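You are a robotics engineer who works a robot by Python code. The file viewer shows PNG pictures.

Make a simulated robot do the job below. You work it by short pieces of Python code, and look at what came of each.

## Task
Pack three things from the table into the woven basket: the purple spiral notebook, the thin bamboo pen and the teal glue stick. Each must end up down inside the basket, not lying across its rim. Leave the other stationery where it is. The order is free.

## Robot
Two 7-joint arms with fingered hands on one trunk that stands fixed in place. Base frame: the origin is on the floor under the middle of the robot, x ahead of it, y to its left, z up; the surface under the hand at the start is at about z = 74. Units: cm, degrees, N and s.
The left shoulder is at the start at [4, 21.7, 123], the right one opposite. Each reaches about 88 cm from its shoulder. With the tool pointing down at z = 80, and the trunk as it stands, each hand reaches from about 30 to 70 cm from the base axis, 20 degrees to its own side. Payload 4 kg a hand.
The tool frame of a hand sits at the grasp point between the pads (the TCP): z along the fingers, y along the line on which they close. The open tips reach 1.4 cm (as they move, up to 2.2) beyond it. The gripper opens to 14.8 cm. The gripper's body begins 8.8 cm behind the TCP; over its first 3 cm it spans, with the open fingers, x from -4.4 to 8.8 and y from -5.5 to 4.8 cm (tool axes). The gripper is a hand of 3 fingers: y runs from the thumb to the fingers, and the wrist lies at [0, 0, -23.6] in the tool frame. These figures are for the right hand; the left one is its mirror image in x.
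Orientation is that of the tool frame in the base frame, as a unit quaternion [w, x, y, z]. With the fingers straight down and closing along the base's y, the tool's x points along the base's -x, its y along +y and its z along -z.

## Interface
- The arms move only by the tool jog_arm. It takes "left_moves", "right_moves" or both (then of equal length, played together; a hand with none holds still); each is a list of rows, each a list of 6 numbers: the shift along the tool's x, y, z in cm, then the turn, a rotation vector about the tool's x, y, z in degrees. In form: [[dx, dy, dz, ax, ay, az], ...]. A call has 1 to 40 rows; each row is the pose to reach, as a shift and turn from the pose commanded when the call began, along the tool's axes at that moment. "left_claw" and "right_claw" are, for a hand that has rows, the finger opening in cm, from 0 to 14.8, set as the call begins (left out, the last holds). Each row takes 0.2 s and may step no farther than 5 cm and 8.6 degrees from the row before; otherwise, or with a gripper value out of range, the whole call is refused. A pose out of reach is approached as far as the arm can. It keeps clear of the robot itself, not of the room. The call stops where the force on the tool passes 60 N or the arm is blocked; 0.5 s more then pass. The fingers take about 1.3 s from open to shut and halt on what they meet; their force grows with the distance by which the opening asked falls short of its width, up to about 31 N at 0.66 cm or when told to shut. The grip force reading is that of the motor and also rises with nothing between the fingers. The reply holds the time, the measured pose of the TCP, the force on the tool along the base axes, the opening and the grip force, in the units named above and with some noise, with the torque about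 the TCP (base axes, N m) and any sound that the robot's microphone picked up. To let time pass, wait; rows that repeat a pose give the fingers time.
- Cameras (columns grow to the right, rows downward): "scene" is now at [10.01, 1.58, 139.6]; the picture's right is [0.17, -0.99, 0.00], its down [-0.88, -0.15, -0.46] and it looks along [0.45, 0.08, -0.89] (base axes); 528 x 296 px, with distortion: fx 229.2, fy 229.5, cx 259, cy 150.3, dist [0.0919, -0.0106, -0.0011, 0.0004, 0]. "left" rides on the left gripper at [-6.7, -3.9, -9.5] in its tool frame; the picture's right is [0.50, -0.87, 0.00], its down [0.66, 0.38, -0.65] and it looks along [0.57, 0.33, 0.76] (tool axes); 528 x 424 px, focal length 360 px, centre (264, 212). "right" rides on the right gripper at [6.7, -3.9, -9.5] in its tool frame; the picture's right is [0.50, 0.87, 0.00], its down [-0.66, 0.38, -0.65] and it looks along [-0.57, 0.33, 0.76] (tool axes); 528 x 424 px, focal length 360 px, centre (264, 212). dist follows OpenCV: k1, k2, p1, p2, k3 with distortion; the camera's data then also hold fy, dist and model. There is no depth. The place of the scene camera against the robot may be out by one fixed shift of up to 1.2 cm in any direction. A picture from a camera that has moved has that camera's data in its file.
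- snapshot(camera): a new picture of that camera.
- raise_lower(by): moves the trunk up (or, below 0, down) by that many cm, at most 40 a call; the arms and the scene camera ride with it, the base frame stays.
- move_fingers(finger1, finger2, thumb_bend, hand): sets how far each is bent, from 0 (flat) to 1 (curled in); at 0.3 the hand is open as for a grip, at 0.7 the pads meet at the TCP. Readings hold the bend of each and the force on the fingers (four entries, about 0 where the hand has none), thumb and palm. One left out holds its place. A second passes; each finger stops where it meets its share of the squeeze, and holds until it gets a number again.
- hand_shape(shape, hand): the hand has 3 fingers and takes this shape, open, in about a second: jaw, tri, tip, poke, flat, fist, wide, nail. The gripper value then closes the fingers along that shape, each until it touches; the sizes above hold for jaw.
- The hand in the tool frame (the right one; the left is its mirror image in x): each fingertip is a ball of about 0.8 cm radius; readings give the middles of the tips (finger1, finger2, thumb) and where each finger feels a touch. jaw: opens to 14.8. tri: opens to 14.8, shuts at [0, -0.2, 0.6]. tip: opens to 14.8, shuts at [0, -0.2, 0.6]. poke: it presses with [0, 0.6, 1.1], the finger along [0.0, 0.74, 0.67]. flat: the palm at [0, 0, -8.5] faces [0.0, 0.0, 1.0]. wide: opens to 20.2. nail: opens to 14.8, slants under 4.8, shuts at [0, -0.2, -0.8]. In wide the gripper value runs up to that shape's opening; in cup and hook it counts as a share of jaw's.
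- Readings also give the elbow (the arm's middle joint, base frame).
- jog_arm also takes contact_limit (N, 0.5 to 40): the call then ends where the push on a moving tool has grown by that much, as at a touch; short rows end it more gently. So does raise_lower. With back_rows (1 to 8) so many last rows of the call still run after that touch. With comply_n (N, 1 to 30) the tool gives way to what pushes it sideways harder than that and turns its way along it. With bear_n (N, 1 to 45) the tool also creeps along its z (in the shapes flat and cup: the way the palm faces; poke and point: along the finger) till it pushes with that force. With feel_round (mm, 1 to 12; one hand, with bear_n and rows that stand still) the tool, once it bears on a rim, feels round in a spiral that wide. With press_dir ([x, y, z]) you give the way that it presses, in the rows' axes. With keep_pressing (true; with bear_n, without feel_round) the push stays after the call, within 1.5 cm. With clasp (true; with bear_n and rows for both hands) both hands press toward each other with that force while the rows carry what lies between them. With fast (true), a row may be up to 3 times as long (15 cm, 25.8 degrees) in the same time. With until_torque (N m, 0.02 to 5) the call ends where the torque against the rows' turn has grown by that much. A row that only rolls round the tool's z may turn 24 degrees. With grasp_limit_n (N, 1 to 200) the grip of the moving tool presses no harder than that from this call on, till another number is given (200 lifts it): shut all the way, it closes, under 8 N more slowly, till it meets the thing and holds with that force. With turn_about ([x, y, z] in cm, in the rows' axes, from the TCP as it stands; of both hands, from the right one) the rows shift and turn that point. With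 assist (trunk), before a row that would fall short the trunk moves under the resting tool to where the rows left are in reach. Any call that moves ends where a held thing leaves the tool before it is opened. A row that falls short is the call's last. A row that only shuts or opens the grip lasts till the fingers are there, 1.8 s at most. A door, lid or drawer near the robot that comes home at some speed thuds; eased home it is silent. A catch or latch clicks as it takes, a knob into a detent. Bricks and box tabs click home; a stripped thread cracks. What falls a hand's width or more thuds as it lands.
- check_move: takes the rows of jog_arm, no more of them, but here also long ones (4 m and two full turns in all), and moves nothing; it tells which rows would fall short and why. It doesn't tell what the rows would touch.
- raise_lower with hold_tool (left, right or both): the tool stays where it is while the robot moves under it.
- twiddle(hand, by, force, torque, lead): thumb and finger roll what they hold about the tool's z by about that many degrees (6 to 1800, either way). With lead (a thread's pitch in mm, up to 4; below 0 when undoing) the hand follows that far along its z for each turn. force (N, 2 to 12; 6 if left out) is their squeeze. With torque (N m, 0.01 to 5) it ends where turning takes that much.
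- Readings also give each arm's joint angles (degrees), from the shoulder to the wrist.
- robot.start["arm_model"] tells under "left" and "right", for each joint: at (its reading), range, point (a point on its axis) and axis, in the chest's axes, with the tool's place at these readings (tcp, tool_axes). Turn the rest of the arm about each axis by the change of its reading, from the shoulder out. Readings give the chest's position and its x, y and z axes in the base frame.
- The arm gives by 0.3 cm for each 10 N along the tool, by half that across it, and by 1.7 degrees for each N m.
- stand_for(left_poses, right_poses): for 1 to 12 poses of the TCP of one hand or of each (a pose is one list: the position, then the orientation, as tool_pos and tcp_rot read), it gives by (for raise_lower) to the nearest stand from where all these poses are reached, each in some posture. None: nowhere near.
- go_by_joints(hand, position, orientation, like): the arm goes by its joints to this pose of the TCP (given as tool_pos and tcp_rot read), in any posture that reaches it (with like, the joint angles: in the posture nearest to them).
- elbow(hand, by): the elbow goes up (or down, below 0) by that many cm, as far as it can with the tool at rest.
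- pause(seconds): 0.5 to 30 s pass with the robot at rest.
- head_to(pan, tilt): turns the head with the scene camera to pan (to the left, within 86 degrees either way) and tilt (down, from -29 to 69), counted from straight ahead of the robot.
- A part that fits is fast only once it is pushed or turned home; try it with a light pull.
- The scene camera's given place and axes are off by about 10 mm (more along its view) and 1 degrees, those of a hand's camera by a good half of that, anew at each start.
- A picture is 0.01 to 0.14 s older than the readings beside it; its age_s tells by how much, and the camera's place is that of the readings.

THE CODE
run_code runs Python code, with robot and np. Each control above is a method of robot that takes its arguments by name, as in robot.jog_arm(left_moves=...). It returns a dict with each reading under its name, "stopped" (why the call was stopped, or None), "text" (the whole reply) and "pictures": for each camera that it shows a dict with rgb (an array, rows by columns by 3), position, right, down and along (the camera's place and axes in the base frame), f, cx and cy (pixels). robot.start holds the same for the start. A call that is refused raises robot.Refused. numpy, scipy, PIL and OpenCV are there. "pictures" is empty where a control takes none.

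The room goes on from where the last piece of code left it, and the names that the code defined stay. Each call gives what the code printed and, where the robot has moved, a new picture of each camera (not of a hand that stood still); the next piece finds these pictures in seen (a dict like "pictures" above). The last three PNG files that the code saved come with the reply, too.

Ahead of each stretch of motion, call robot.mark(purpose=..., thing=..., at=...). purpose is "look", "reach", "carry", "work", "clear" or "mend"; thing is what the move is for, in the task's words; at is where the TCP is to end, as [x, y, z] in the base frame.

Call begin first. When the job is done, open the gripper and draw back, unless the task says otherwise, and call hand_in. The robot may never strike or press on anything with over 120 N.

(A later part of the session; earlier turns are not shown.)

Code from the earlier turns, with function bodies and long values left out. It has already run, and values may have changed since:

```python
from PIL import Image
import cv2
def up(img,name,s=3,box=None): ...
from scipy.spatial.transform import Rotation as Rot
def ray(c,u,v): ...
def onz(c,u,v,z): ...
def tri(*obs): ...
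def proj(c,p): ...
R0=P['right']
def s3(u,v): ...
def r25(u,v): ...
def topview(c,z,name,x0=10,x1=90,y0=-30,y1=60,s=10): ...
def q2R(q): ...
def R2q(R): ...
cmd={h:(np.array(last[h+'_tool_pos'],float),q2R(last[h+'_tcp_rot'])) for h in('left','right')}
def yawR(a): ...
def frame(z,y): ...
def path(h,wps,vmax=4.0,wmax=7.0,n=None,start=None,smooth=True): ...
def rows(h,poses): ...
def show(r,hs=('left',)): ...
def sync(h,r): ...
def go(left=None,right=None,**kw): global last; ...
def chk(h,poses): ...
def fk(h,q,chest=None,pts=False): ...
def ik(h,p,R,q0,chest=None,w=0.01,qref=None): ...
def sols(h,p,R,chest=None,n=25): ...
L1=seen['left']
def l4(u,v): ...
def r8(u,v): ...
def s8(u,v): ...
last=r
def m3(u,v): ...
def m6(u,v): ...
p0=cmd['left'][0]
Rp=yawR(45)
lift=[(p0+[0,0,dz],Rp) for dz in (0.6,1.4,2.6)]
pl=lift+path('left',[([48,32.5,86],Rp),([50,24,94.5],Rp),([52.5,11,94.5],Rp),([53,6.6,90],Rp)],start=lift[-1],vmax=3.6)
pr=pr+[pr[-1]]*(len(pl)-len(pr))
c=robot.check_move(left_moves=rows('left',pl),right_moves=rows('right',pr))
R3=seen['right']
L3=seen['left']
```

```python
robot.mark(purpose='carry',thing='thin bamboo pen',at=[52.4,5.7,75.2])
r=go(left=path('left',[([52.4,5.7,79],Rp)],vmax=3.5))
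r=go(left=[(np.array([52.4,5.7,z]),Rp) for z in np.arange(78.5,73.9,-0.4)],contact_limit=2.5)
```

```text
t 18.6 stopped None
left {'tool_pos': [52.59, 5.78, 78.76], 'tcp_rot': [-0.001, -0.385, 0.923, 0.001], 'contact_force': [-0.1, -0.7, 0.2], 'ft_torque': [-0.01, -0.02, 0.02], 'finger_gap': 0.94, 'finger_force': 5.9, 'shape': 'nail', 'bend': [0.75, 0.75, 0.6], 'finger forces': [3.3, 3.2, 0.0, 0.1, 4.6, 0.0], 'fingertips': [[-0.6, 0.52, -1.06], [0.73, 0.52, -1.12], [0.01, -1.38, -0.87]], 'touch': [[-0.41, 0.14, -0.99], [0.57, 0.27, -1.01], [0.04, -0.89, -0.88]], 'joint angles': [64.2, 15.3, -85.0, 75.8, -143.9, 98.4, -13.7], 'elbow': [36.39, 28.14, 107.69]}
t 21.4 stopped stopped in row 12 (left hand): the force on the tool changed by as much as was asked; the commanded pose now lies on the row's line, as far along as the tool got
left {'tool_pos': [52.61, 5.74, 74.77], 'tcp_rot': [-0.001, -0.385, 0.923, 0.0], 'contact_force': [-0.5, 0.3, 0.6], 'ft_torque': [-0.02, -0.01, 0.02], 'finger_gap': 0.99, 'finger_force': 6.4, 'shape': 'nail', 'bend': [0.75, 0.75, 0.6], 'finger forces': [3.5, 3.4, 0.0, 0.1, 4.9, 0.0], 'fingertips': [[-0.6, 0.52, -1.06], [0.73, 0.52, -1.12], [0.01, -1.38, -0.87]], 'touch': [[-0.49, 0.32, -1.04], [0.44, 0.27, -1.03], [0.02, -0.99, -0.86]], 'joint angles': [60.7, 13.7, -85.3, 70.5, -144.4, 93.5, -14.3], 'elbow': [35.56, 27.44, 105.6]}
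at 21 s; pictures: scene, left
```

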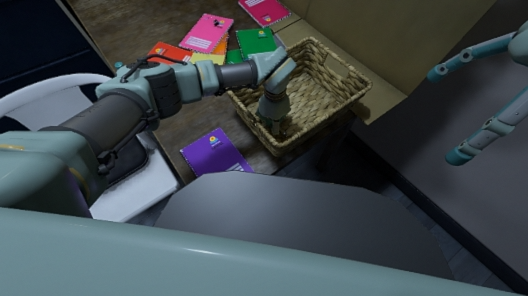

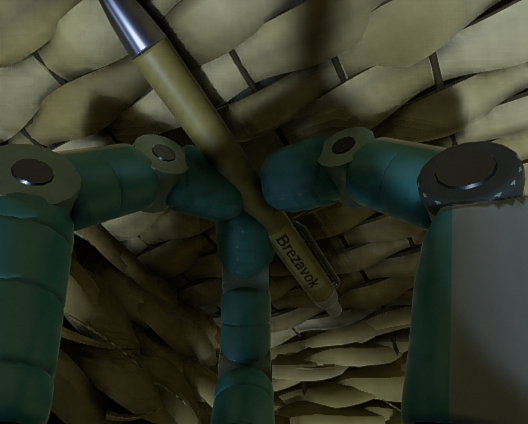

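```python
corr=np.array([-.5,-.4,.55])
E=[onz(*m3(*p),73.42)+corr for p in [(215,587),(450,787),(665,965),(940,1203)]]+[onz(*l4(*p),73.42)+corr for p in [(0,603),(200,862),(403,1129)]]+[onz(L1,84,0,73.42)+corr]
print(np.round(E,2))
NB=np.array([onz(*l4(*p),74.15)+corr for p in [(787,169),(121,510),(492,1062),(996,889)]]);print(NB.round(2),NB.mean(0))
U=np.array([1,1,0])/2**.5;N=np.array([-1,1,0])/2**.5;Z=np.array([0,0,1.])
print('edge n',np.round(np.array(E)@N,2),'u',np.round(np.array(E)@U,2));print('nb n',(NB@N).round(2),'u',(NB@U).round(2))
def W(u,n,z): return u*U+n*N+z*Z
def pitchR(a,yaw=45): # a: lean from vertical, fingers pointing to -n at 90
    return Rot.from_rotvec(U*np.radians(-a))*yawR(yaw)
print(pitchR(90).as_matrix().round(2))
def track(h,poses,q0,pr=1):
    q=np.array(q0,float)
    for i,(p,R) in enumerate(poses):
        q,e,er=ik(h,p,R,q,w=0.01)
        if i%pr==0 or i==len(poses)-1 or e>.3: print(i,np.round(p,1),q.round(0),round(e,1),round(er,1),fk(h,q,pts=True)[2][3].round(0),fk(h,q,pts=True)[2][5].round(0))
    return q
```

```text
[[41.41 41.4  73.97]
 [37.1  37.14 73.97]
 [31.74 31.66 73.97]
 [20.08 20.26 73.97]
 [35.52 35.66 73.97]
 [29.04 29.23 73.97]
 [19.8  20.19 73.97]
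 [45.45 45.48 73.97]]
[[49.08 23.13 74.7 ]
 [38.99 33.49 74.7 ]
 [24.36 19.07 74.7 ]
 [34.49  8.78 74.7 ]] [36.72862065 21.11703826 74.7       ]
edge n [-0.01  0.02 -0.06  0.13  0.1   0.14  0.27  0.02] u [58.55 52.5  44.83 28.53 50.33 41.2  28.28 64.3 ]
nb n [-18.35  -3.88  -3.74 -18.18] u [51.06 51.25 30.71 30.59]
[[-0.71 -0.    0.71]
 [-0.71 -0.   -0.71]
 [ 0.   -1.    0.  ]]
at 21 s; pictures: none, as the robot has not moved
```

```python
a=path('left',[([52.6,5.8,90],Rp),([47,12,95],Rp),(W(40.9,-12.3,90),Rp),(W(40.9,-12.3,76),Rp),(W(40.9,-3.8,76),Rp)])
b=path('left',[(W(40.9,-2.5,79),pitchR(8)),(W(40.9,6,81),pitchR(45)),(W(40.9,10,74.2),pitchR(90)),(W(40.9,2.6,74.2),pitchR(90))],start=a[-1])
q=track('left',a,last['left_joint angles'],4);q=track('left',b,q,2)
sols('left',W(40.9,2.6,74.2),pitchR(90))
chk('left',[a[5],a[9],a[13],a[-4],a[-1]]+b);
```

```text
0 [52.6  5.7 76.4] [  62.   14.  -85.   71. -144.   95.  -15.] 0.0 0.0 [ 36.  27. 106.] [ 53.   6. 100.]
4 [52.6  5.8 89.5] [  75.   18.  -84.   85. -139.  108.  -14.] 0.0 0.0 [ 39.  30. 114.] [ 53.   6. 113.]
8 [44.  14.8 94.5] [  77.   37.  -82.  114. -138.  115.   -7.] 0.0 0.0 [ 34.  41. 117.] [ 44.  15. 118.]
12 [37.6 20.2 85.5] [  64.   48.  -86.  124. -146.  105.   -2.] 0.0 0.0 [ 28.  46. 112.] [ 38.  20. 109.]
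16 [35.4 22.5 76. ] [  52.   50.  -88.  118. -153.   93.   -1.] 0.0 0.0 [ 25.  47. 107.] [ 35.  22. 100.]
18 [31.6 26.2 76. ] [  48.   57.  -89.  124. -155.   90.   -0.] 0.0 0.0 [ 21.  50. 108.] [ 32.  26. 100.]
0 [31.4 26.5 77.1] [  48.   60.  -88.  126. -155.   88.    0.] 0.0 0.0 [ 20.  51. 109.] [ 31.  27. 101.]
2 [29.8 28.1 79.6] [  42.   72.  -85.  134. -155.   69.    6.] 0.0 0.0 [ 14.  55. 113.] [ 26.  32. 102.]
4 [27.3 30.6 80.6] [  32.   85.  -86.  134. -162.   37.   20.] 0.0 0.0 [  8.  57. 118.] [ 20.  38. 101.]
5 [26.1 31.8 80.8] [ -39.   86.  -19.  131. -163.   24.   22.] 0.3 0.5 [  4.  58. 119.] [ 17.  41. 100.]
6 [25.1 32.8 81. ] [ -65.   77.    7.  127. -147.   12.    3.] 0.3 0.1 [ -1.  57. 117.] [14. 44. 98.]
7 [24.4 33.4 80.9] [ -65.   77.    3.  122. -151.   -3.   12.] 0.8 0.2 [ -2.  57. 117.] [12. 46. 96.]
8 [23.8 34.1 80.2] [ -65.   75.    0.  116. -150.  -18.   16.] 0.1 0.0 [ -3.  57. 116.] [10. 48. 94.]
10 [22.7 35.2 77.4] [ -48.   66.  -16.   97. -154.  -45.   29.] 0.0 0.0 [ -6.  54. 111.] [ 7. 51. 86.]
12 [22.  35.9 74.8] [ -35.   54.  -23.   75. -154.  -73.   42.] 0.0 0.0 [ -6.  50. 103.] [ 5. 52. 78.]
14 [23.2 34.6 74.2] [ -27.   48.  -25.   66. -152.  -86.   48.] 0.0 0.0 [-5. 48. 99.] [ 7. 51. 74.]
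16 [27.1 30.8 74.2] [ -24.   46.  -27.   72. -156.  -75.   44.] 0.0 0.0 [-4. 47. 98.] [10. 47. 74.]
   [ -22.   14.   32.   72.  151. -103.   94.] [-7. 32. 90.]
   [-23.  16.  27.  72. 153. -98.  90.] [-7. 33. 90.]
   [ -25.   19.   22.   72.  -79.   94. -151.] [-8. 35. 91.]
   [-27.  24.  14.  72. 163. -88.  78.] [-8. 37. 92.]
   [-27.  24.  14.  72. 163. -88.  78.] [-8. 37. 92.]
   [-26.  23.  17.  72. 161. -90.  81.] [-8. 36. 92.]
   [ -27.   25.   13.   72.  -67.   87. -153.] [-8. 37. 92.]
   [-26.  22.  18.  72. 160. -91.  82.] [-8. 36. 92.]
   [-27.  24.  14.  72. 163. -88.  78.] [-8. 37. 92.]
   [ -28.   32.    1.   72.  -50.   80. -159.] [-8. 41. 95.]
   [ -26.   42.  -17.   72.  -28.   75. -171.] [-5. 45. 97.]
   [ -26.   42.  -17.   72.  -28.   75. -171.] [-5. 45. 97.]
   [ 169.  125.  123.   72. -130.  -80.   30.] [  1.  50. 101.]
   [169. 125. 123.  72.   5.  80. 164.] [  1.  50. 101.]
   [  36.   49. -146.   72.  -63. -120.   25.] [ 17.  48. 101.]
   [  36.   49. -146.   72.   35.  120.  123.] [ 17.  48. 101.]
   [  15.   58. -103.   72.   24.   95.  144.] [  9.  51. 102.]
   [  14.   58. -102.   72.  -99.  -95.   21.] [  9.  51. 102.]
left hand would fall short: row 11 (row 11: joint 5 at its end (1 is at the shoulder); short by 0.6 cm and 3.0 degrees; another posture of the arm reaches the last pose; with assist the robot looks for a place from which the rows are in reach)
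left fingertips at the last pose, as now bent (base frame): [[26.9, 32.1, 73.8], [25.8, 31.1, 73.8], [26.4, 31.5, 75.7]]
at 21 s; pictures: scene
```

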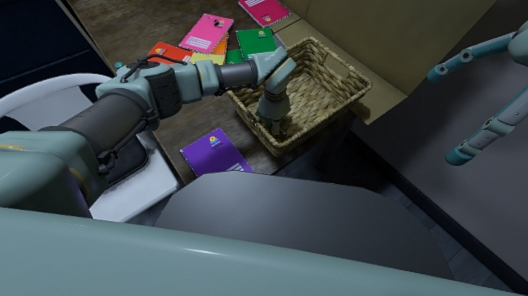

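```python
p0=cmd['left'][0]
robot.mark(purpose='clear',thing='thin bamboo pen',at=[float(p0[0]),float(p0[1]),78])
r=go(left=[(p0+[0,0,dz],Rp) for dz in (0.1,0.2,0.3,0.6,1.4)],left_claw=3.4)
tgt=W(40.9,-12.3,92)
pl=path('left',[([52.4,5.8,86],Rp),([50,9,93.5],Rp),([43,15.5,94],Rp),(tgt,Rp)],vmax=4)
c=chk('left',pl)
if 'every row' in c['text']:
    robot.mark(purpose='reach',thing='purple spiral notebook',at=[float(x) for x in tgt])
    r=go(left=pl)
    R4=robot.snapshot(camera='right')['pictures']['right']; up(R4['rgb'],'a.png',3,(150,100,528,400))
```

```text
t 22.9 stopped None
left {'tool_pos': [52.72, 5.9, 76.09], 'tcp_rot': [-0.001, -0.38, 0.925, 0.001], 'contact_force': [-0.5, 0.3, -0.3], 'ft_torque': [0.02, -0.01, 0.02], 'finger_gap': 3.32, 'finger_force': 0.1, 'shape': 'nail', 'bend': [0.66, 0.66, 0.54], 'finger forces': [0.0, 0.0, 0.1, 0.0, 0.1, 0.0], 'fingertips': [[-2.11, 1.19, -0.8], [2.04, 1.17, -0.82], [-0.01, -2.56, -0.81]], 'joint angles': [62.1, 14.2, -85.6, 72.0, -143.8, 94.9, -14.6], 'elbow': [36.08, 27.7, 106.26]}
every row is in reach
left fingertips at the last pose, as now bent (base frame): [[38.2, 22.6, 92.9], [35.3, 19.6, 92.9], [39.4, 18.5, 92.9]]
t 25.6 stopped None
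left {'tool_pos': [37.56, 20.36, 92.17], 'tcp_rot': [-0.001, -0.38, 0.925, 0.0], 'contact_force': [-0.3, 0.4, 0.8], 'ft_torque': [-0.01, -0.01, -0.04], 'finger_gap': 3.33, 'finger_force': 0.1, 'shape': 'nail', 'bend': [0.66, 0.66, 0.54], 'finger forces': [0.1, 0.0, 0.0, 0.0, 0.0, 0.0], 'fingertips': [[-2.11, 1.19, -0.8], [2.04, 1.17, -0.82], [-0.01, -2.56, -0.81]], 'joint angles': [72.8, 48.8, -83.5, 129.2, -139.6, 112.2, -2.3], 'elbow': [29.45, 47.14, 115.55]}
at 26 s; pictures: scene, left, a.png
```

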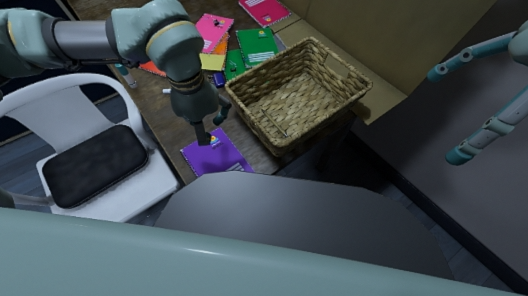

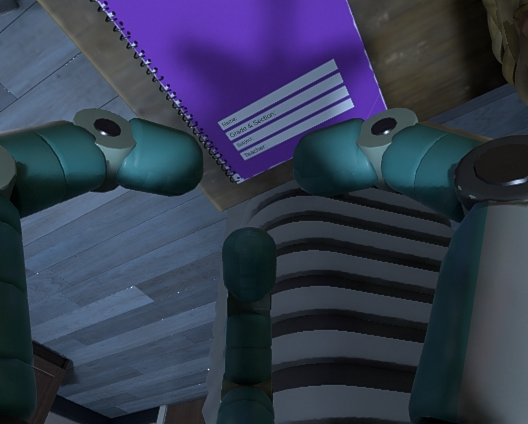

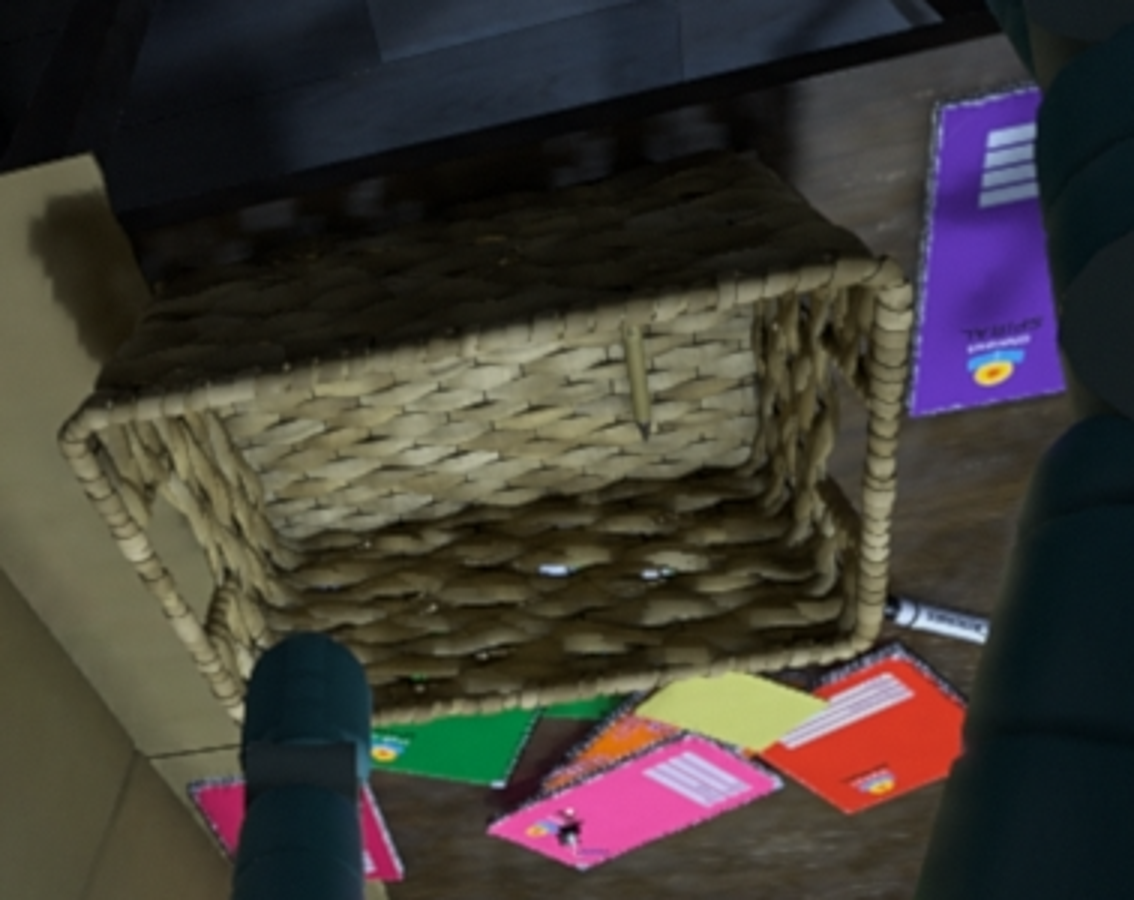

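```python
robot.mark(purpose='reach',thing='purple spiral notebook',at=[float(x) for x in W(40.9,-12.3,76.8)])
r=robot.hand_shape(shape='jaw',hand='left');last=r
r=go(left=path('left',[(W(40.9,-12.3,78.8),Rp)],vmax=2.8),left_claw=6)
r=go(left=[(W(40.9,-12.3,z),Rp) for z in np.arange(78.4,75.5,-0.3)],contact_limit=3)
```

```text
t 28.5 stopped None
left {'tool_pos': [37.5, 20.42, 79.08], 'tcp_rot': [-0.001, -0.38, 0.925, 0.001], 'contact_force': [0.5, 1.0, 0.2], 'ft_torque': [0.01, 0.0, -0.02], 'finger_gap': 6.18, 'finger_force': 0.4, 'shape': 'jaw', 'bend': [0.56, 0.56, 0.52], 'finger forces': [0.0, 0.0, 0.1, 0.1, 0.1, 0.0], 'fingertips': [[-3.0, 1.71, 0.56], [3.03, 1.78, 0.56], [0.04, -4.13, 0.65]], 'joint angles': [57.7, 46.2, -88.8, 118.3, -150.2, 97.7, -0.8], 'elbow': [27.13, 45.68, 108.38]}
t 31.1 stopped stopped in row 10 (left hand): the force on the tool changed by as much as was asked; the commanded pose now lies on the row's line, as far along as the tool got
left {'tool_pos': [37.59, 20.32, 76.25], 'tcp_rot': [0.0, -0.38, 0.925, 0.002], 'contact_force': [-0.5, 0.6, 0.9], 'ft_torque': [0.04, 0.01, 0.02], 'finger_gap': 6.05, 'finger_force': 0.1, 'shape': 'jaw', 'bend': [0.54, 0.54, 0.53], 'finger forces': [1.0, 0.0, 0.1, 0.0, 0.1, 0.0], 'fingertips': [[-3.33, 1.82, 0.58], [3.25, 1.92, 0.63], [-0.07, -3.85, 0.68]], 'touch': [[-3.29, 1.8, 1.5], None, None], 'joint angles': [54.8, 44.9, -89.3, 114.7, -151.7, 94.6, -0.7], 'elbow': [26.9, 45.22, 107.06]}
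at 31 s; pictures: scene, left
```

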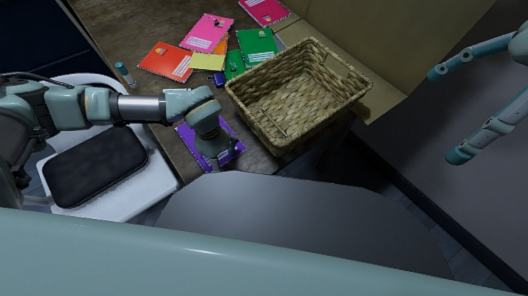

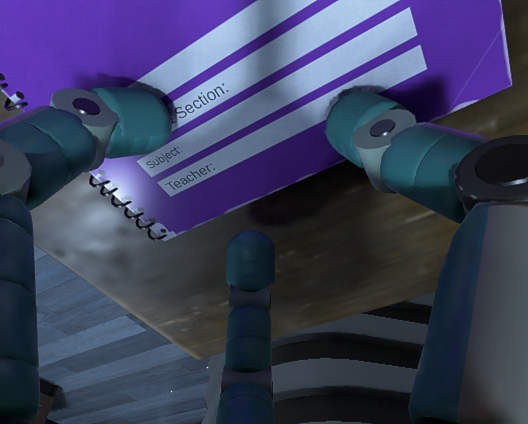

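```python
print(last['text'])
L5=robot.snapshot(camera='left')['pictures']['left'];S5=robot.snapshot(camera='scene')['pictures']['scene'];R5=robot.snapshot(camera='right')['pictures']['right']
up(L5['rgb'],'a.png',3);up(S5['rgb'],'b.png',6,(100,20,340,200));up(R5['rgb'],'c.png',3,(150,100,528,400))
```

```text
time: 31.1
left_tool_pos: [37.59, 20.32, 76.25]
left_tcp_rot: [0.0, -0.38, 0.925, 0.002]
left_contact_force: [-0.5, 0.6, 0.9]
left_ft_torque: [0.04, 0.01, 0.02]
left_finger_gap: 6.05
left_finger_force: 0.1
left_shape: jaw
left_bend: [0.54, 0.54, 0.53]
left_finger forces: [1.0, 0.0, 0.1, 0.0, 0.1, 0.0]
left_fingertips: [[-3.33, 1.82, 0.58], [3.25, 1.92, 0.63], [-0.07, -3.85, 0.68]]
left_touch: [[-3.29, 1.8, 1.5], -, -]
left_joint angles: [54.8, 44.9, -89.3, 114.7, -151.7, 94.6, -0.7]
left_elbow: [26.9, 45.22, 107.06]
right_tool_pos: [34.22, -24.0, 110.14]
right_tcp_rot: [-0.001, 0.0, 1.0, 0.0]
right_contact_force: [-0.3, -0.8, 0.0]
right_ft_torque: [-0.01, -0.02, 0.01]
right_finger_gap: 14.76
right_finger_force: 0.1
right_shape: jaw
right_bend: [0.3, 0.3, 0.3]
right_finger forces: [0.1, 0.0, 0.0, 0.0, 0.0, 0.0]
right_fingertips: [[7.09, 4.09, 0.56], [-7.09, 4.1, 0.51], [-0.03, -8.22, 0.61]]
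right_joint angles: [103.6, 56.1, -82.1, 133.7, -113.1, 121.9, 127.5]
right_elbow: [25.83, -50.35, 128.87]
left joints allow a turn about the tool's z of: [210.0, -190.0]
trunk travel left (down, up): [-40.1, 10.5]
chest position: [0.6, 0.14, 122.96]
chest axes: [[1.0, 0.0, -0.0038], [0.0, 1.0, 0.0002], [0.0038, -0.0002, 1.0]]
head pan, tilt: [9.8, 62.4]
stopped in row 10 (left hand): the force on the tool changed by as much as was asked; the commanded pose now lies on the row's line, as far along as the tool got
at 31 s; pictures: a.png, b.png, c.png
```

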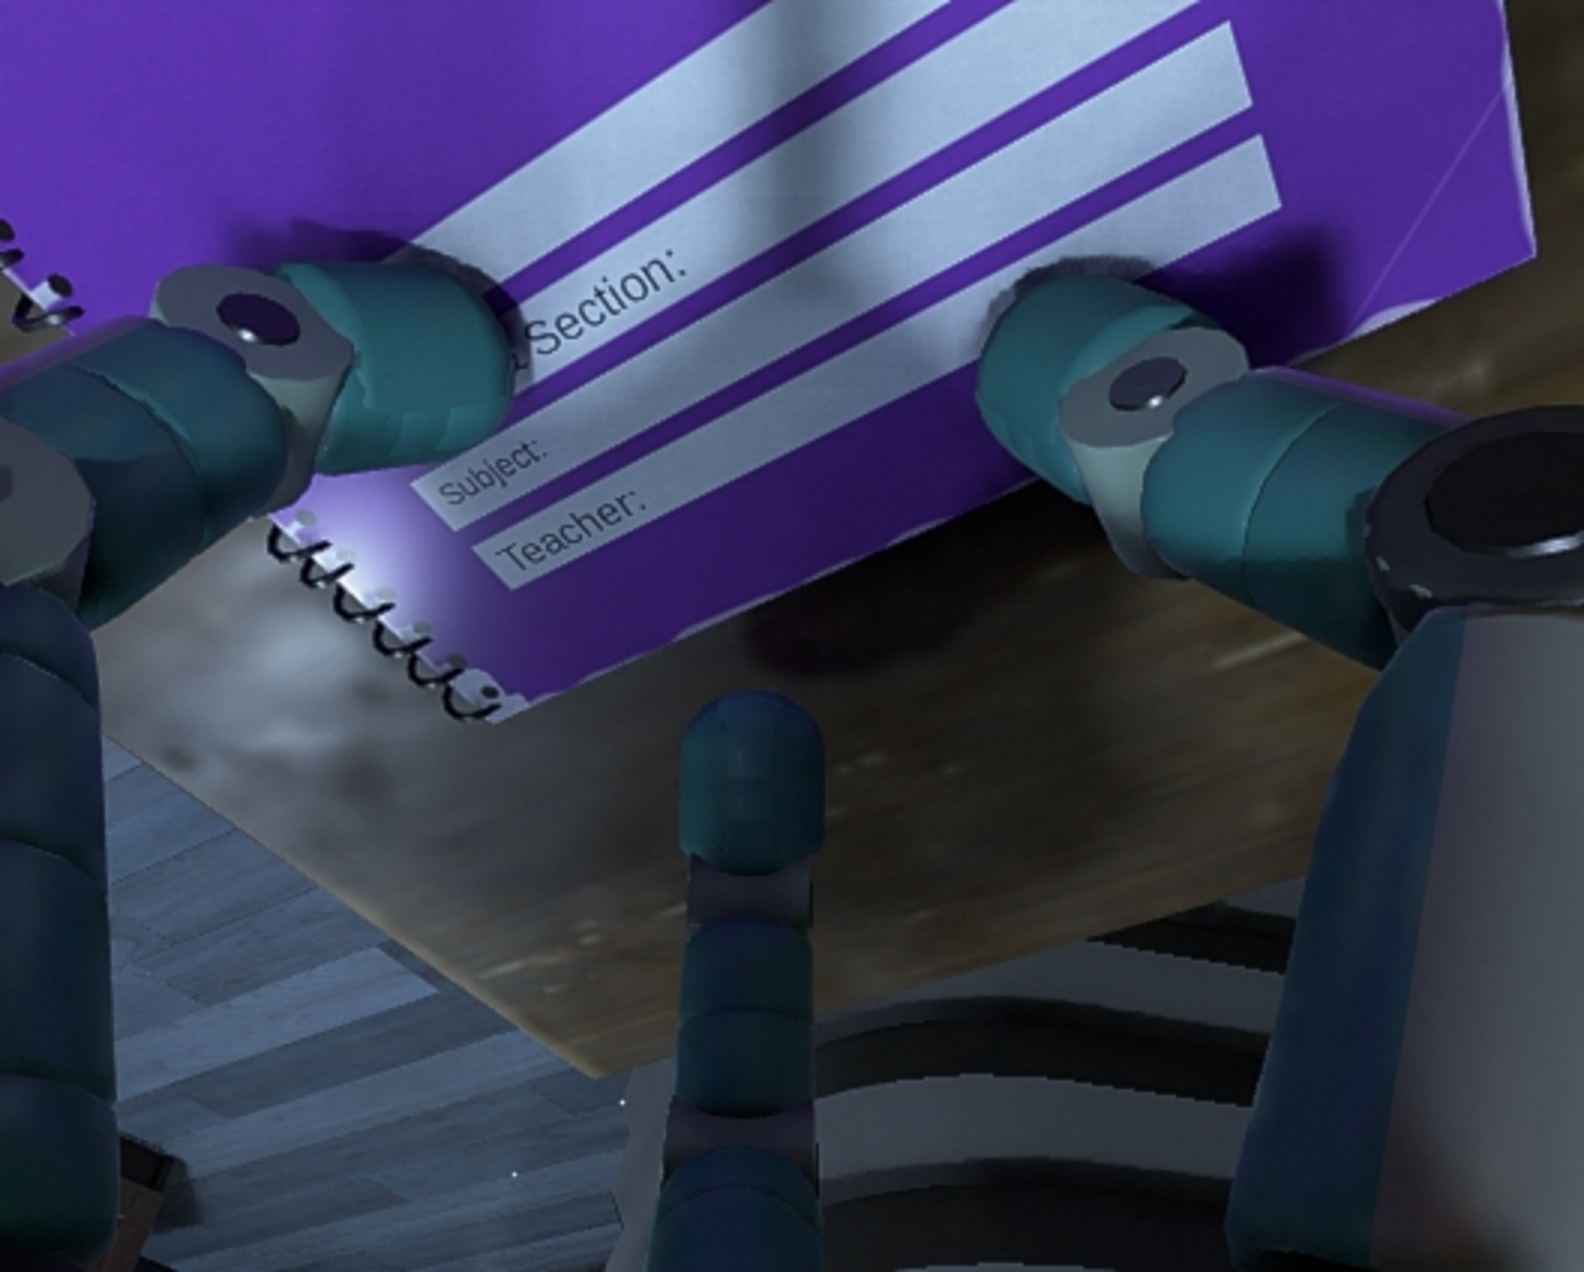

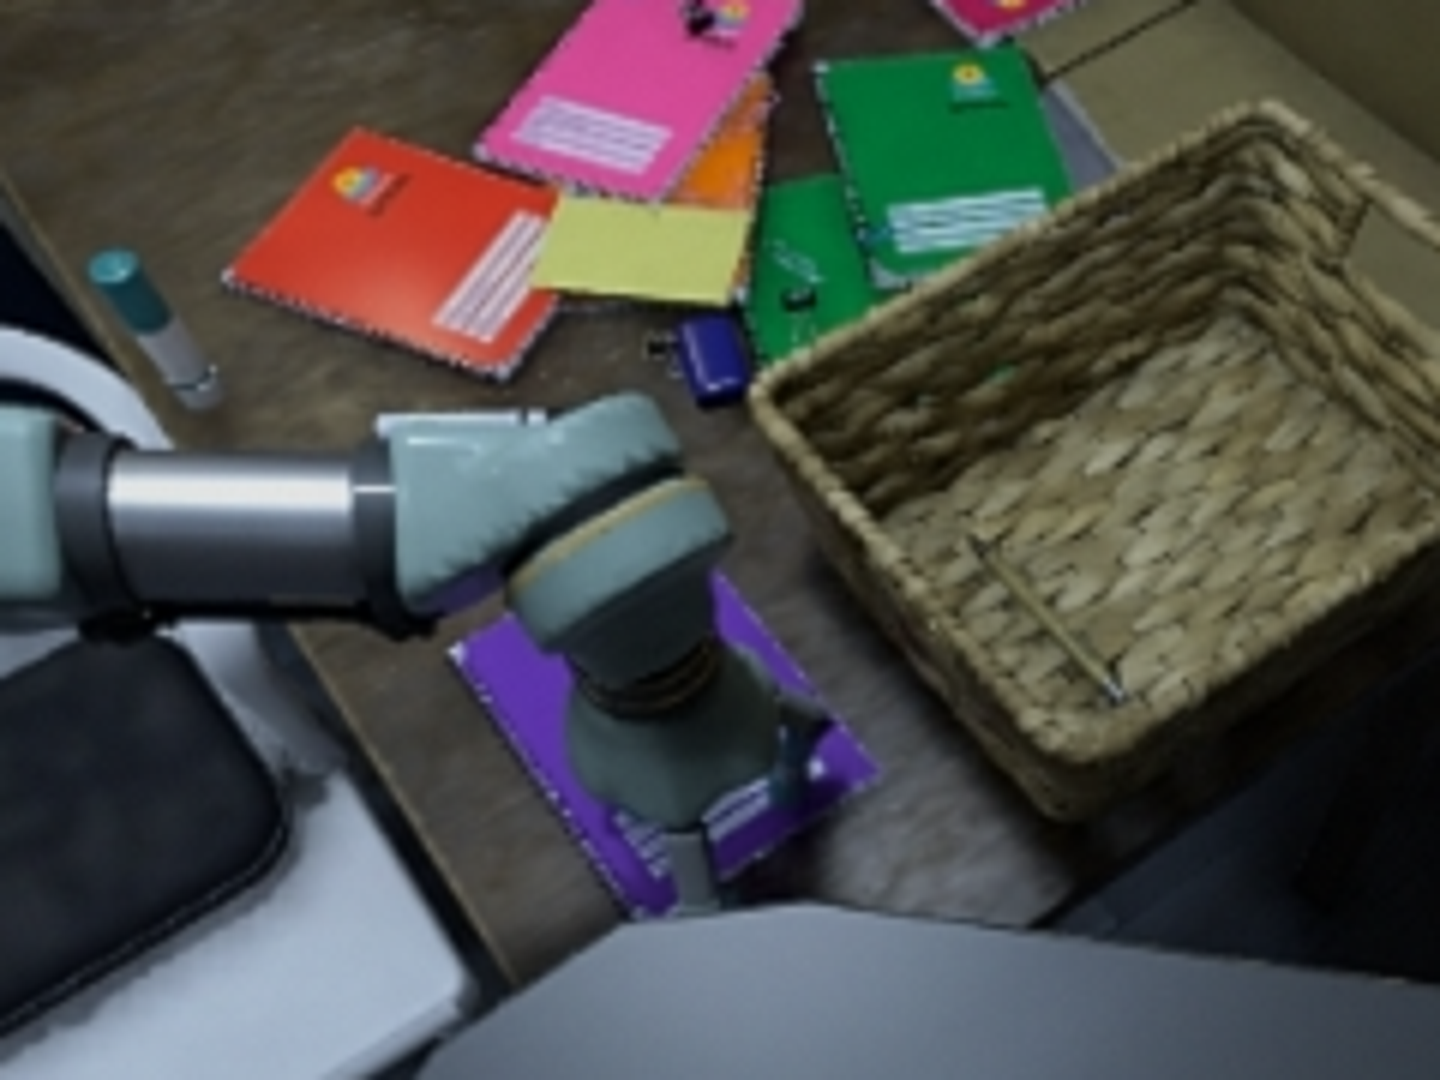

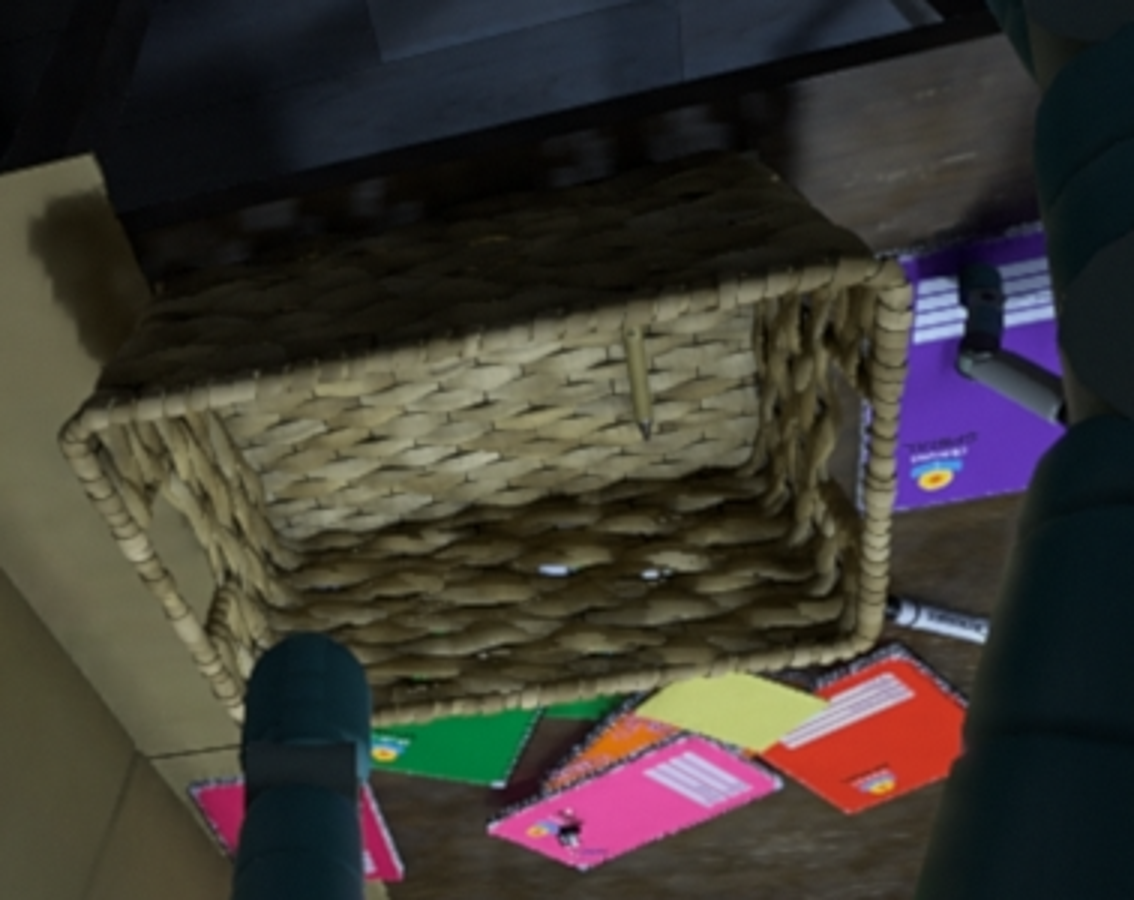

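```python
def un(p): return np.round([p@U,p@N,p[2]],2)
def k3(c,u,v): return (c,u/3-.33,v/3-.33)
def corrL(c): # camera offset found from fingertips and table touch, in camera axes
    d=dict(c); d['position']=c['position']+0.24*c['right']+0.8*c['down']; return d
Lc=corrL(L5)
print('L',[un(onz(*k3(Lc,*p),74.7)) for p in [(497,724),(1535,256),(1503,0),(0,275)]])
print('table',[un(onz(*k3(Lc,*p),74)) for p in [(105,735),(597,1079)]])
def s6(c,u,v): return (c,100+u/6-.42,20+v/6-.42)
off=np.array([-.55,1.45,0])
print('S',[un(onz(*s6(S5,*p),74.7)+off) for p in [(448,650),(635,918),(882,772),(716,570)]])
print('S old',un(onz(*s8(965,616),74.7)+off),un(onz(*s8(645,800),74.7)+off))
print('marker',un(np.array([63.6,32.3,75])),un(np.array([60.6,47.2,75])))
```

```text
L [array([39.08, -6.13, 74.7 ]), array([ 39.03, -20.69,  74.7 ]), array([ 41.85, -20.71,  74.7 ]), array([47.31, -6.02, 74.7 ])]
table [array([41.63,  0.23, 74.  ]), array([28.25,  0.25, 74.  ])]
S [array([59.17, -5.93, 74.7 ]), array([39.29, -6.49, 74.7 ]), array([ 39.04, -21.28,  74.7 ]), array([ 55.45, -20.78,  74.7 ])]
S old [ 51.01 -18.44  74.7 ] [50.74 -3.71 74.7 ]
marker [ 67.81 -22.13  75.  ] [76.23 -9.48 75.  ]
at 31 s; pictures: none, as the robot has not moved
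```

```python
uc=49.3
robot.mark(purpose='mend',thing='purple spiral notebook',at=[float(x) for x in W(uc,-14.5,76.2)])
r=go(left=path('left',[(W(41.6,-12.5,77.8),Rp),(W(47.5,-14,78.3),Rp),(W(uc,-14.5,77.4),Rp)],vmax=2.6))
r=go(left=[(W(uc,-14.5,z),Rp) for z in np.arange(77.0,75.3,-0.3)],contact_limit=3)
```

```text
t 33.5 stopped None
left {'tool_pos': [45.27, 24.63, 77.2], 'tcp_rot': [-0.001, -0.385, 0.923, 0.0], 'contact_force': [0.2, 0.0, 0.0], 'ft_torque': [-0.03, 0.01, 0.0], 'finger_gap': 6.05, 'finger_force': 0.1, 'shape': 'jaw', 'bend': [0.54, 0.54, 0.53], 'finger forces': [0.0, 0.1, 0.0, 0.0, 0.0, 0.1], 'fingertips': [[-3.33, 1.82, 0.58], [3.25, 1.92, 0.63], [-0.07, -3.85, 0.68]], 'joint angles': [59.3, 45.2, -86.4, 99.8, -141.7, 90.5, -14.5], 'elbow': [27.97, 45.44, 108.97]}
t 35.0 stopped stopped in row 5 (left hand): the force on the tool changed by as much as was asked; the commanded pose now lies on the row's line, as far along as the tool got
left {'tool_pos': [45.19, 24.52, 76.27], 'tcp_rot': [0.0, -0.385, 0.923, 0.001], 'contact_force': [0.2, 0.5, 0.3], 'ft_torque': [0.01, -0.01, 0.02], 'finger_gap': 6.04, 'finger_force': 0.1, 'shape': 'jaw', 'bend': [0.54, 0.54, 0.53], 'finger forces': [1.0, 0.1, 0.0, 0.0, 0.1, 0.0], 'fingertips': [[-3.33, 1.82, 0.58], [3.25, 1.92, 0.63], [-0.07, -3.85, 0.68]], 'touch': [[-3.38, 1.76, 1.49], None, None], 'joint angles': [58.4, 44.8, -86.5, 98.6, -142.0, 89.5, -14.4], 'elbow': [27.88, 45.4, 108.61]}
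at 35 s; pictures: scene, left
```

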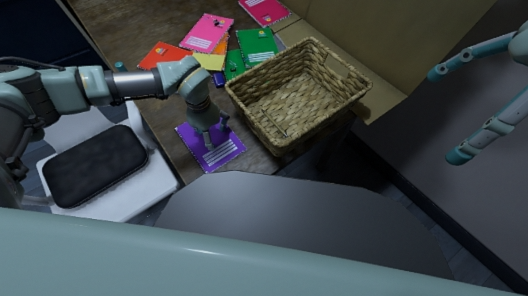

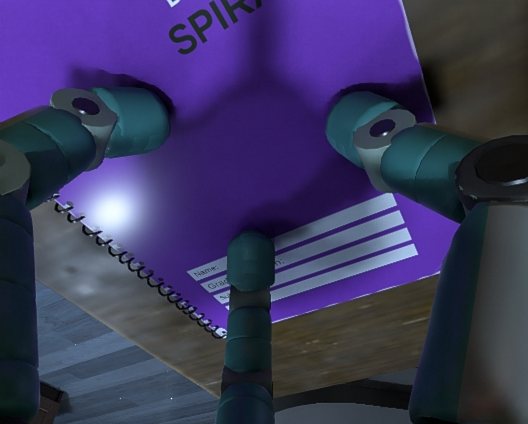

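```python
p0=cmd['left'][0]; Rp=yawR(45)
end=p0+N*10.9
robot.mark(purpose='work',thing='purple spiral notebook',at=[float(x) for x in end])
pl=[(p0,Rp)]*2+path('left',[(end,Rp)],vmax=1.2)
r=go(left=pl,bear_n=6)
```

```text
t 38.3 stopped None
left {'tool_pos': [37.6, 32.25, 76.47], 'tcp_rot': [0.001, -0.381, 0.925, -0.001], 'contact_force': [2.9, -2.3, 7.8], 'ft_torque': [0.1, 0.02, 0.04], 'finger_gap': 5.89, 'finger_force': 0.1, 'shape': 'jaw', 'bend': [0.54, 0.54, 0.53], 'finger forces': [4.4, 4.6, 0.1, 0.0, 0.0, 0.0], 'fingertips': [[-3.11, 1.88, 0.78], [3.29, 1.91, 0.6], [-0.07, -3.85, 0.68]], 'touch': [[-3.18, 1.87, 1.55], [3.27, 2.02, 1.57], None], 'joint angles': [52.5, 60.4, -86.2, 111.5, -143.0, 83.4, -13.7], 'elbow': [20.62, 51.93, 110.5]}
at 38 s; pictures: scene, left
```

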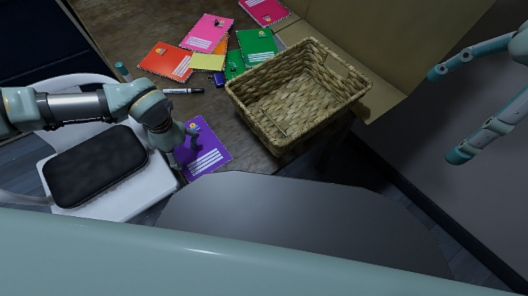

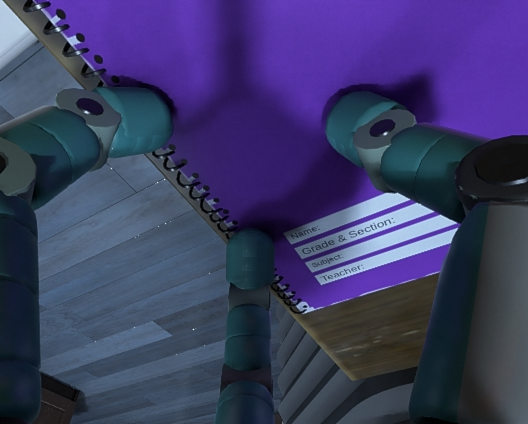

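```python
L6=seen['left'];S6=seen['scene'];Lc=corrL(L6)
def topun(c,z,name,u0=25,u1=70,n0=-30,n1=15,s=22,off=np.zeros(3)):
    us=np.arange(u1,u0,-1/s);ns=np.arange(n1,n0,-1/s)
    A,B=np.meshgrid(us,ns,indexing='ij')
    q=A[...,None]*U+B[...,None]*N+z*Z-off-c['position']
    x,y,zz=q@c['right'],q@c['down'],q@c['along']; a,b=x/zz,y/zz
    if c.get('dist') is not None:
        k1,k2,p1,p2,k3_=c['dist'];r2=a*a+b*b;k=1+k1*r2+k2*r2*r2
        a,b=a*k+2*p1*a*b+p2*(r2+2*a*a),b*k+p1*(r2+2*b*b)+2*p2*a*b
    u=c['cx']+c['f']*a;v=c['cy']+c.get('fy',c['f'])*b;u[zz<=0]=-1
    im=cv2.remap(c['rgb'],u.astype('f4'),v.astype('f4'),cv2.INTER_CUBIC).copy()
    for xx in range(int(np.ceil(u0/5)*5),int(u1)+1,5):
        r=int((u1-xx)*s);cv2.line(im,(0,r),(im.shape[1],r),(255,255,255),1);cv2.putText(im,str(xx),(2,r-2),0,0.5,(255,255,0),1)
    for yy in range(int(np.ceil(n0/5)*5),int(n1)+1,5):
        r=int((n1-yy)*s);cv2.line(im,(r,0),(r,im.shape[0]),(255,255,255),1);cv2.putText(im,str(yy),(r+2,14),0,0.5,(255,255,0),1)
    Image.fromarray(im).save(name)
topun(Lc,74.7,'a.png');topun(S6,74.7,'b.png',off=off)
R6=robot.snapshot(camera='right')['pictures']['right'];topun(R6,74.7,'c.png')
```

```text
at 38 s; pictures: a.png, b.png, c.png
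```

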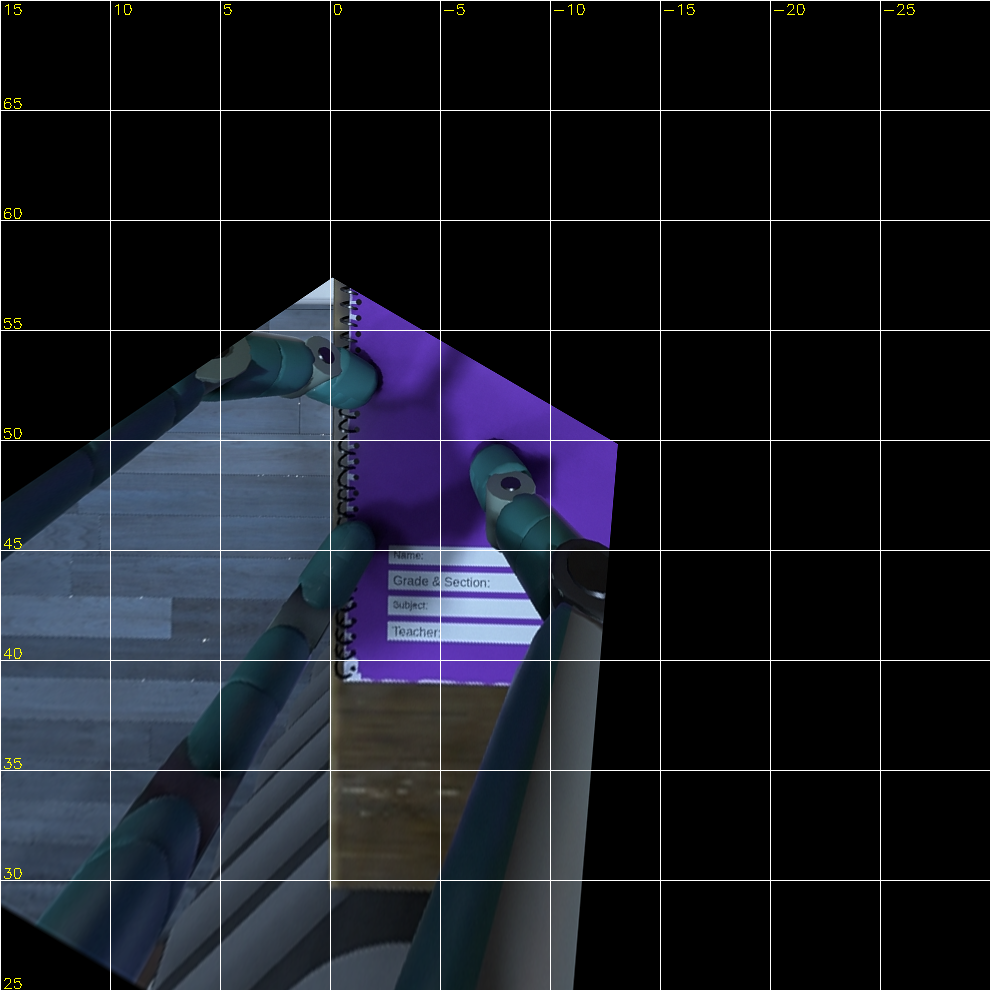

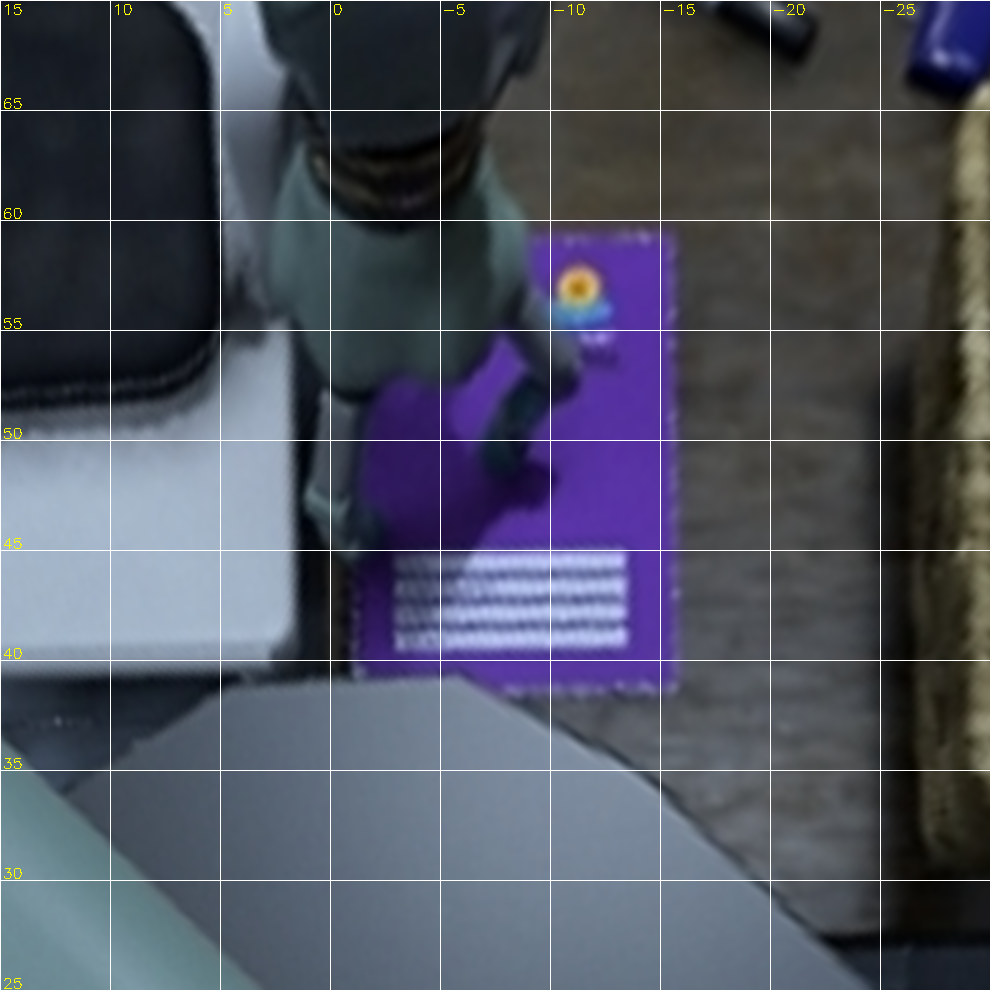

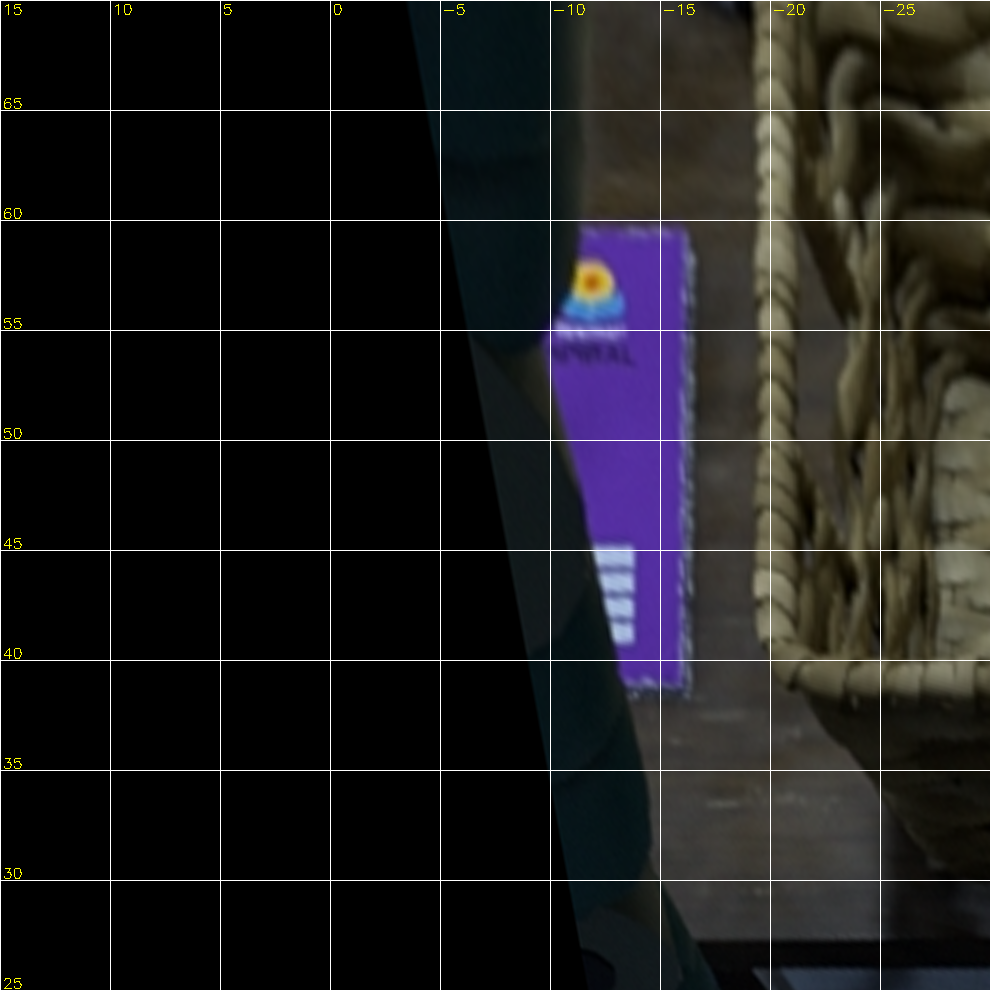

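```python
uc=49.25;Rt=pitchR(17)
robot.mark(purpose='mend',thing='purple spiral notebook',at=[float(x) for x in W(uc,-18.15,76)])
p0=cmd['left'][0]
pl=[(p0+[0,0,.7],Rp)]+path('left',[(W(uc,-6,78.6),pitchR(3)),(W(uc,-15,79),pitchR(15)),(W(uc,-18.15,77.6),Rt)],vmax=3,start=(p0+[0,0,.7],Rp))
c=chk('left',pl)
if 'every row' in c['text']:
    r=go(left=pl,left_claw=4.6)
```

```text
every row is in reach
left fingertips at the last pose, as now bent (base frame): [[48.7, 25.6, 75.9], [44.1, 21.0, 76.0], [50.2, 19.5, 77.7]]
t 40.5 stopped None
left {'tool_pos': [47.47, 22.03, 77.07], 'tcp_rot': [0.057, -0.38, 0.913, -0.136], 'contact_force': [0.5, 0.0, 0.1], 'ft_torque': [0.01, -0.01, -0.01], 'finger_gap': 4.49, 'finger_force': 0.0, 'shape': 'jaw', 'bend': [0.58, 0.58, 0.58], 'finger forces': [0.0, 0.0, 0.0, 0.0, 0.0, 0.0], 'fingertips': [[-2.73, 1.52, 0.62], [2.68, 1.44, 0.58], [0.06, -3.13, 0.6]], 'joint angles': [50.9, 49.2, -78.4, 103.7, -142.6, 72.2, -8.6], 'elbow': [24.75, 47.44, 107.04]}
at 41 s; pictures: scene, left
```

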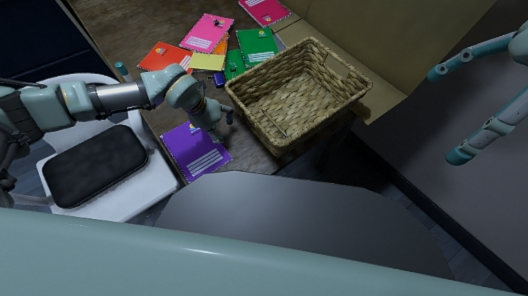

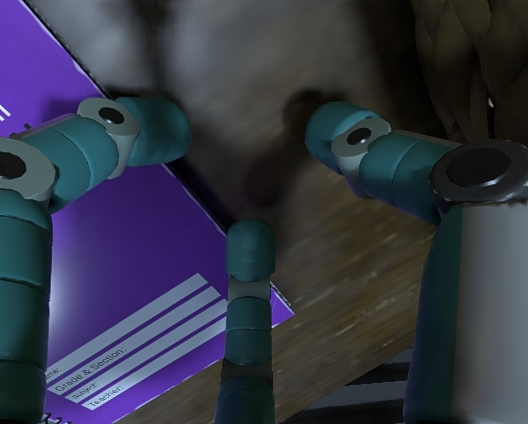

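```python
sync('left',last)
Lc=corrL(seen['left'])
ed=[un(onz(Lc,u,v,74.7)) for u,v in[(45,0),(100,88),(200,206),(294,313)]];print(ed)
p,R=cmd['left']; tips=[un(p+R.apply(t)) for t in last['left_fingertips']];print(tips)
edge=np.mean([e[1] for e in ed])
assert tips[0][1]<edge-0.95 and tips[1][1]<edge-0.95
r=go(left=[(p+[0,0,-dz],Rt) for dz in np.arange(.25,2.2,.25)],contact_limit=2.5)
p,R=cmd['left']; tips=[un(p+R.apply(t)) for t in last['left_fingertips']];print(tips)
```

```text
[array([ 56.6 , -15.98,  74.7 ]), array([ 54.01, -15.47,  74.7 ]), array([ 48.35, -15.32,  74.7 ]), array([ 39.53, -15.23,  74.7 ])]
[array([ 51.87, -16.71,  76.04]), array([ 46.46, -16.79,  76.09]), array([ 49.09, -21.16,  77.41])]
t 42.4 stopped stopped in row 7 (left hand): the force on the tool changed by as much as was asked; the commanded pose now lies on the row's line, as far along as the tool got
left {'tool_pos': [47.65, 22.19, 75.89], 'tcp_rot': [0.058, -0.38, 0.913, -0.136], 'contact_force': [-1.1, -0.3, 1.0], 'ft_torque': [-0.03, 0.0, 0.0], 'finger_gap': 4.51, 'finger_force': 0.1, 'shape': 'jaw', 'bend': [0.58, 0.58, 0.58], 'finger forces': [0.9, 0.1, 0.0, 0.0, 0.1, 0.0], 'fingertips': [[-2.61, 1.53, 0.6], [2.68, 1.44, 0.58], [0.06, -3.13, 0.6]], 'touch': [[-2.27, 1.89, 1.45], None, None], 'joint angles': [49.8, 48.6, -78.4, 102.0, -142.7, 70.7, -9.0], 'elbow': [24.49, 47.35, 106.5]}
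[array([ 51.99, -16.71,  74.88]), array([ 46.7 , -16.81,  74.91]), array([ 49.34, -21.17,  76.23])]
at 42 s; pictures: scene, left
```

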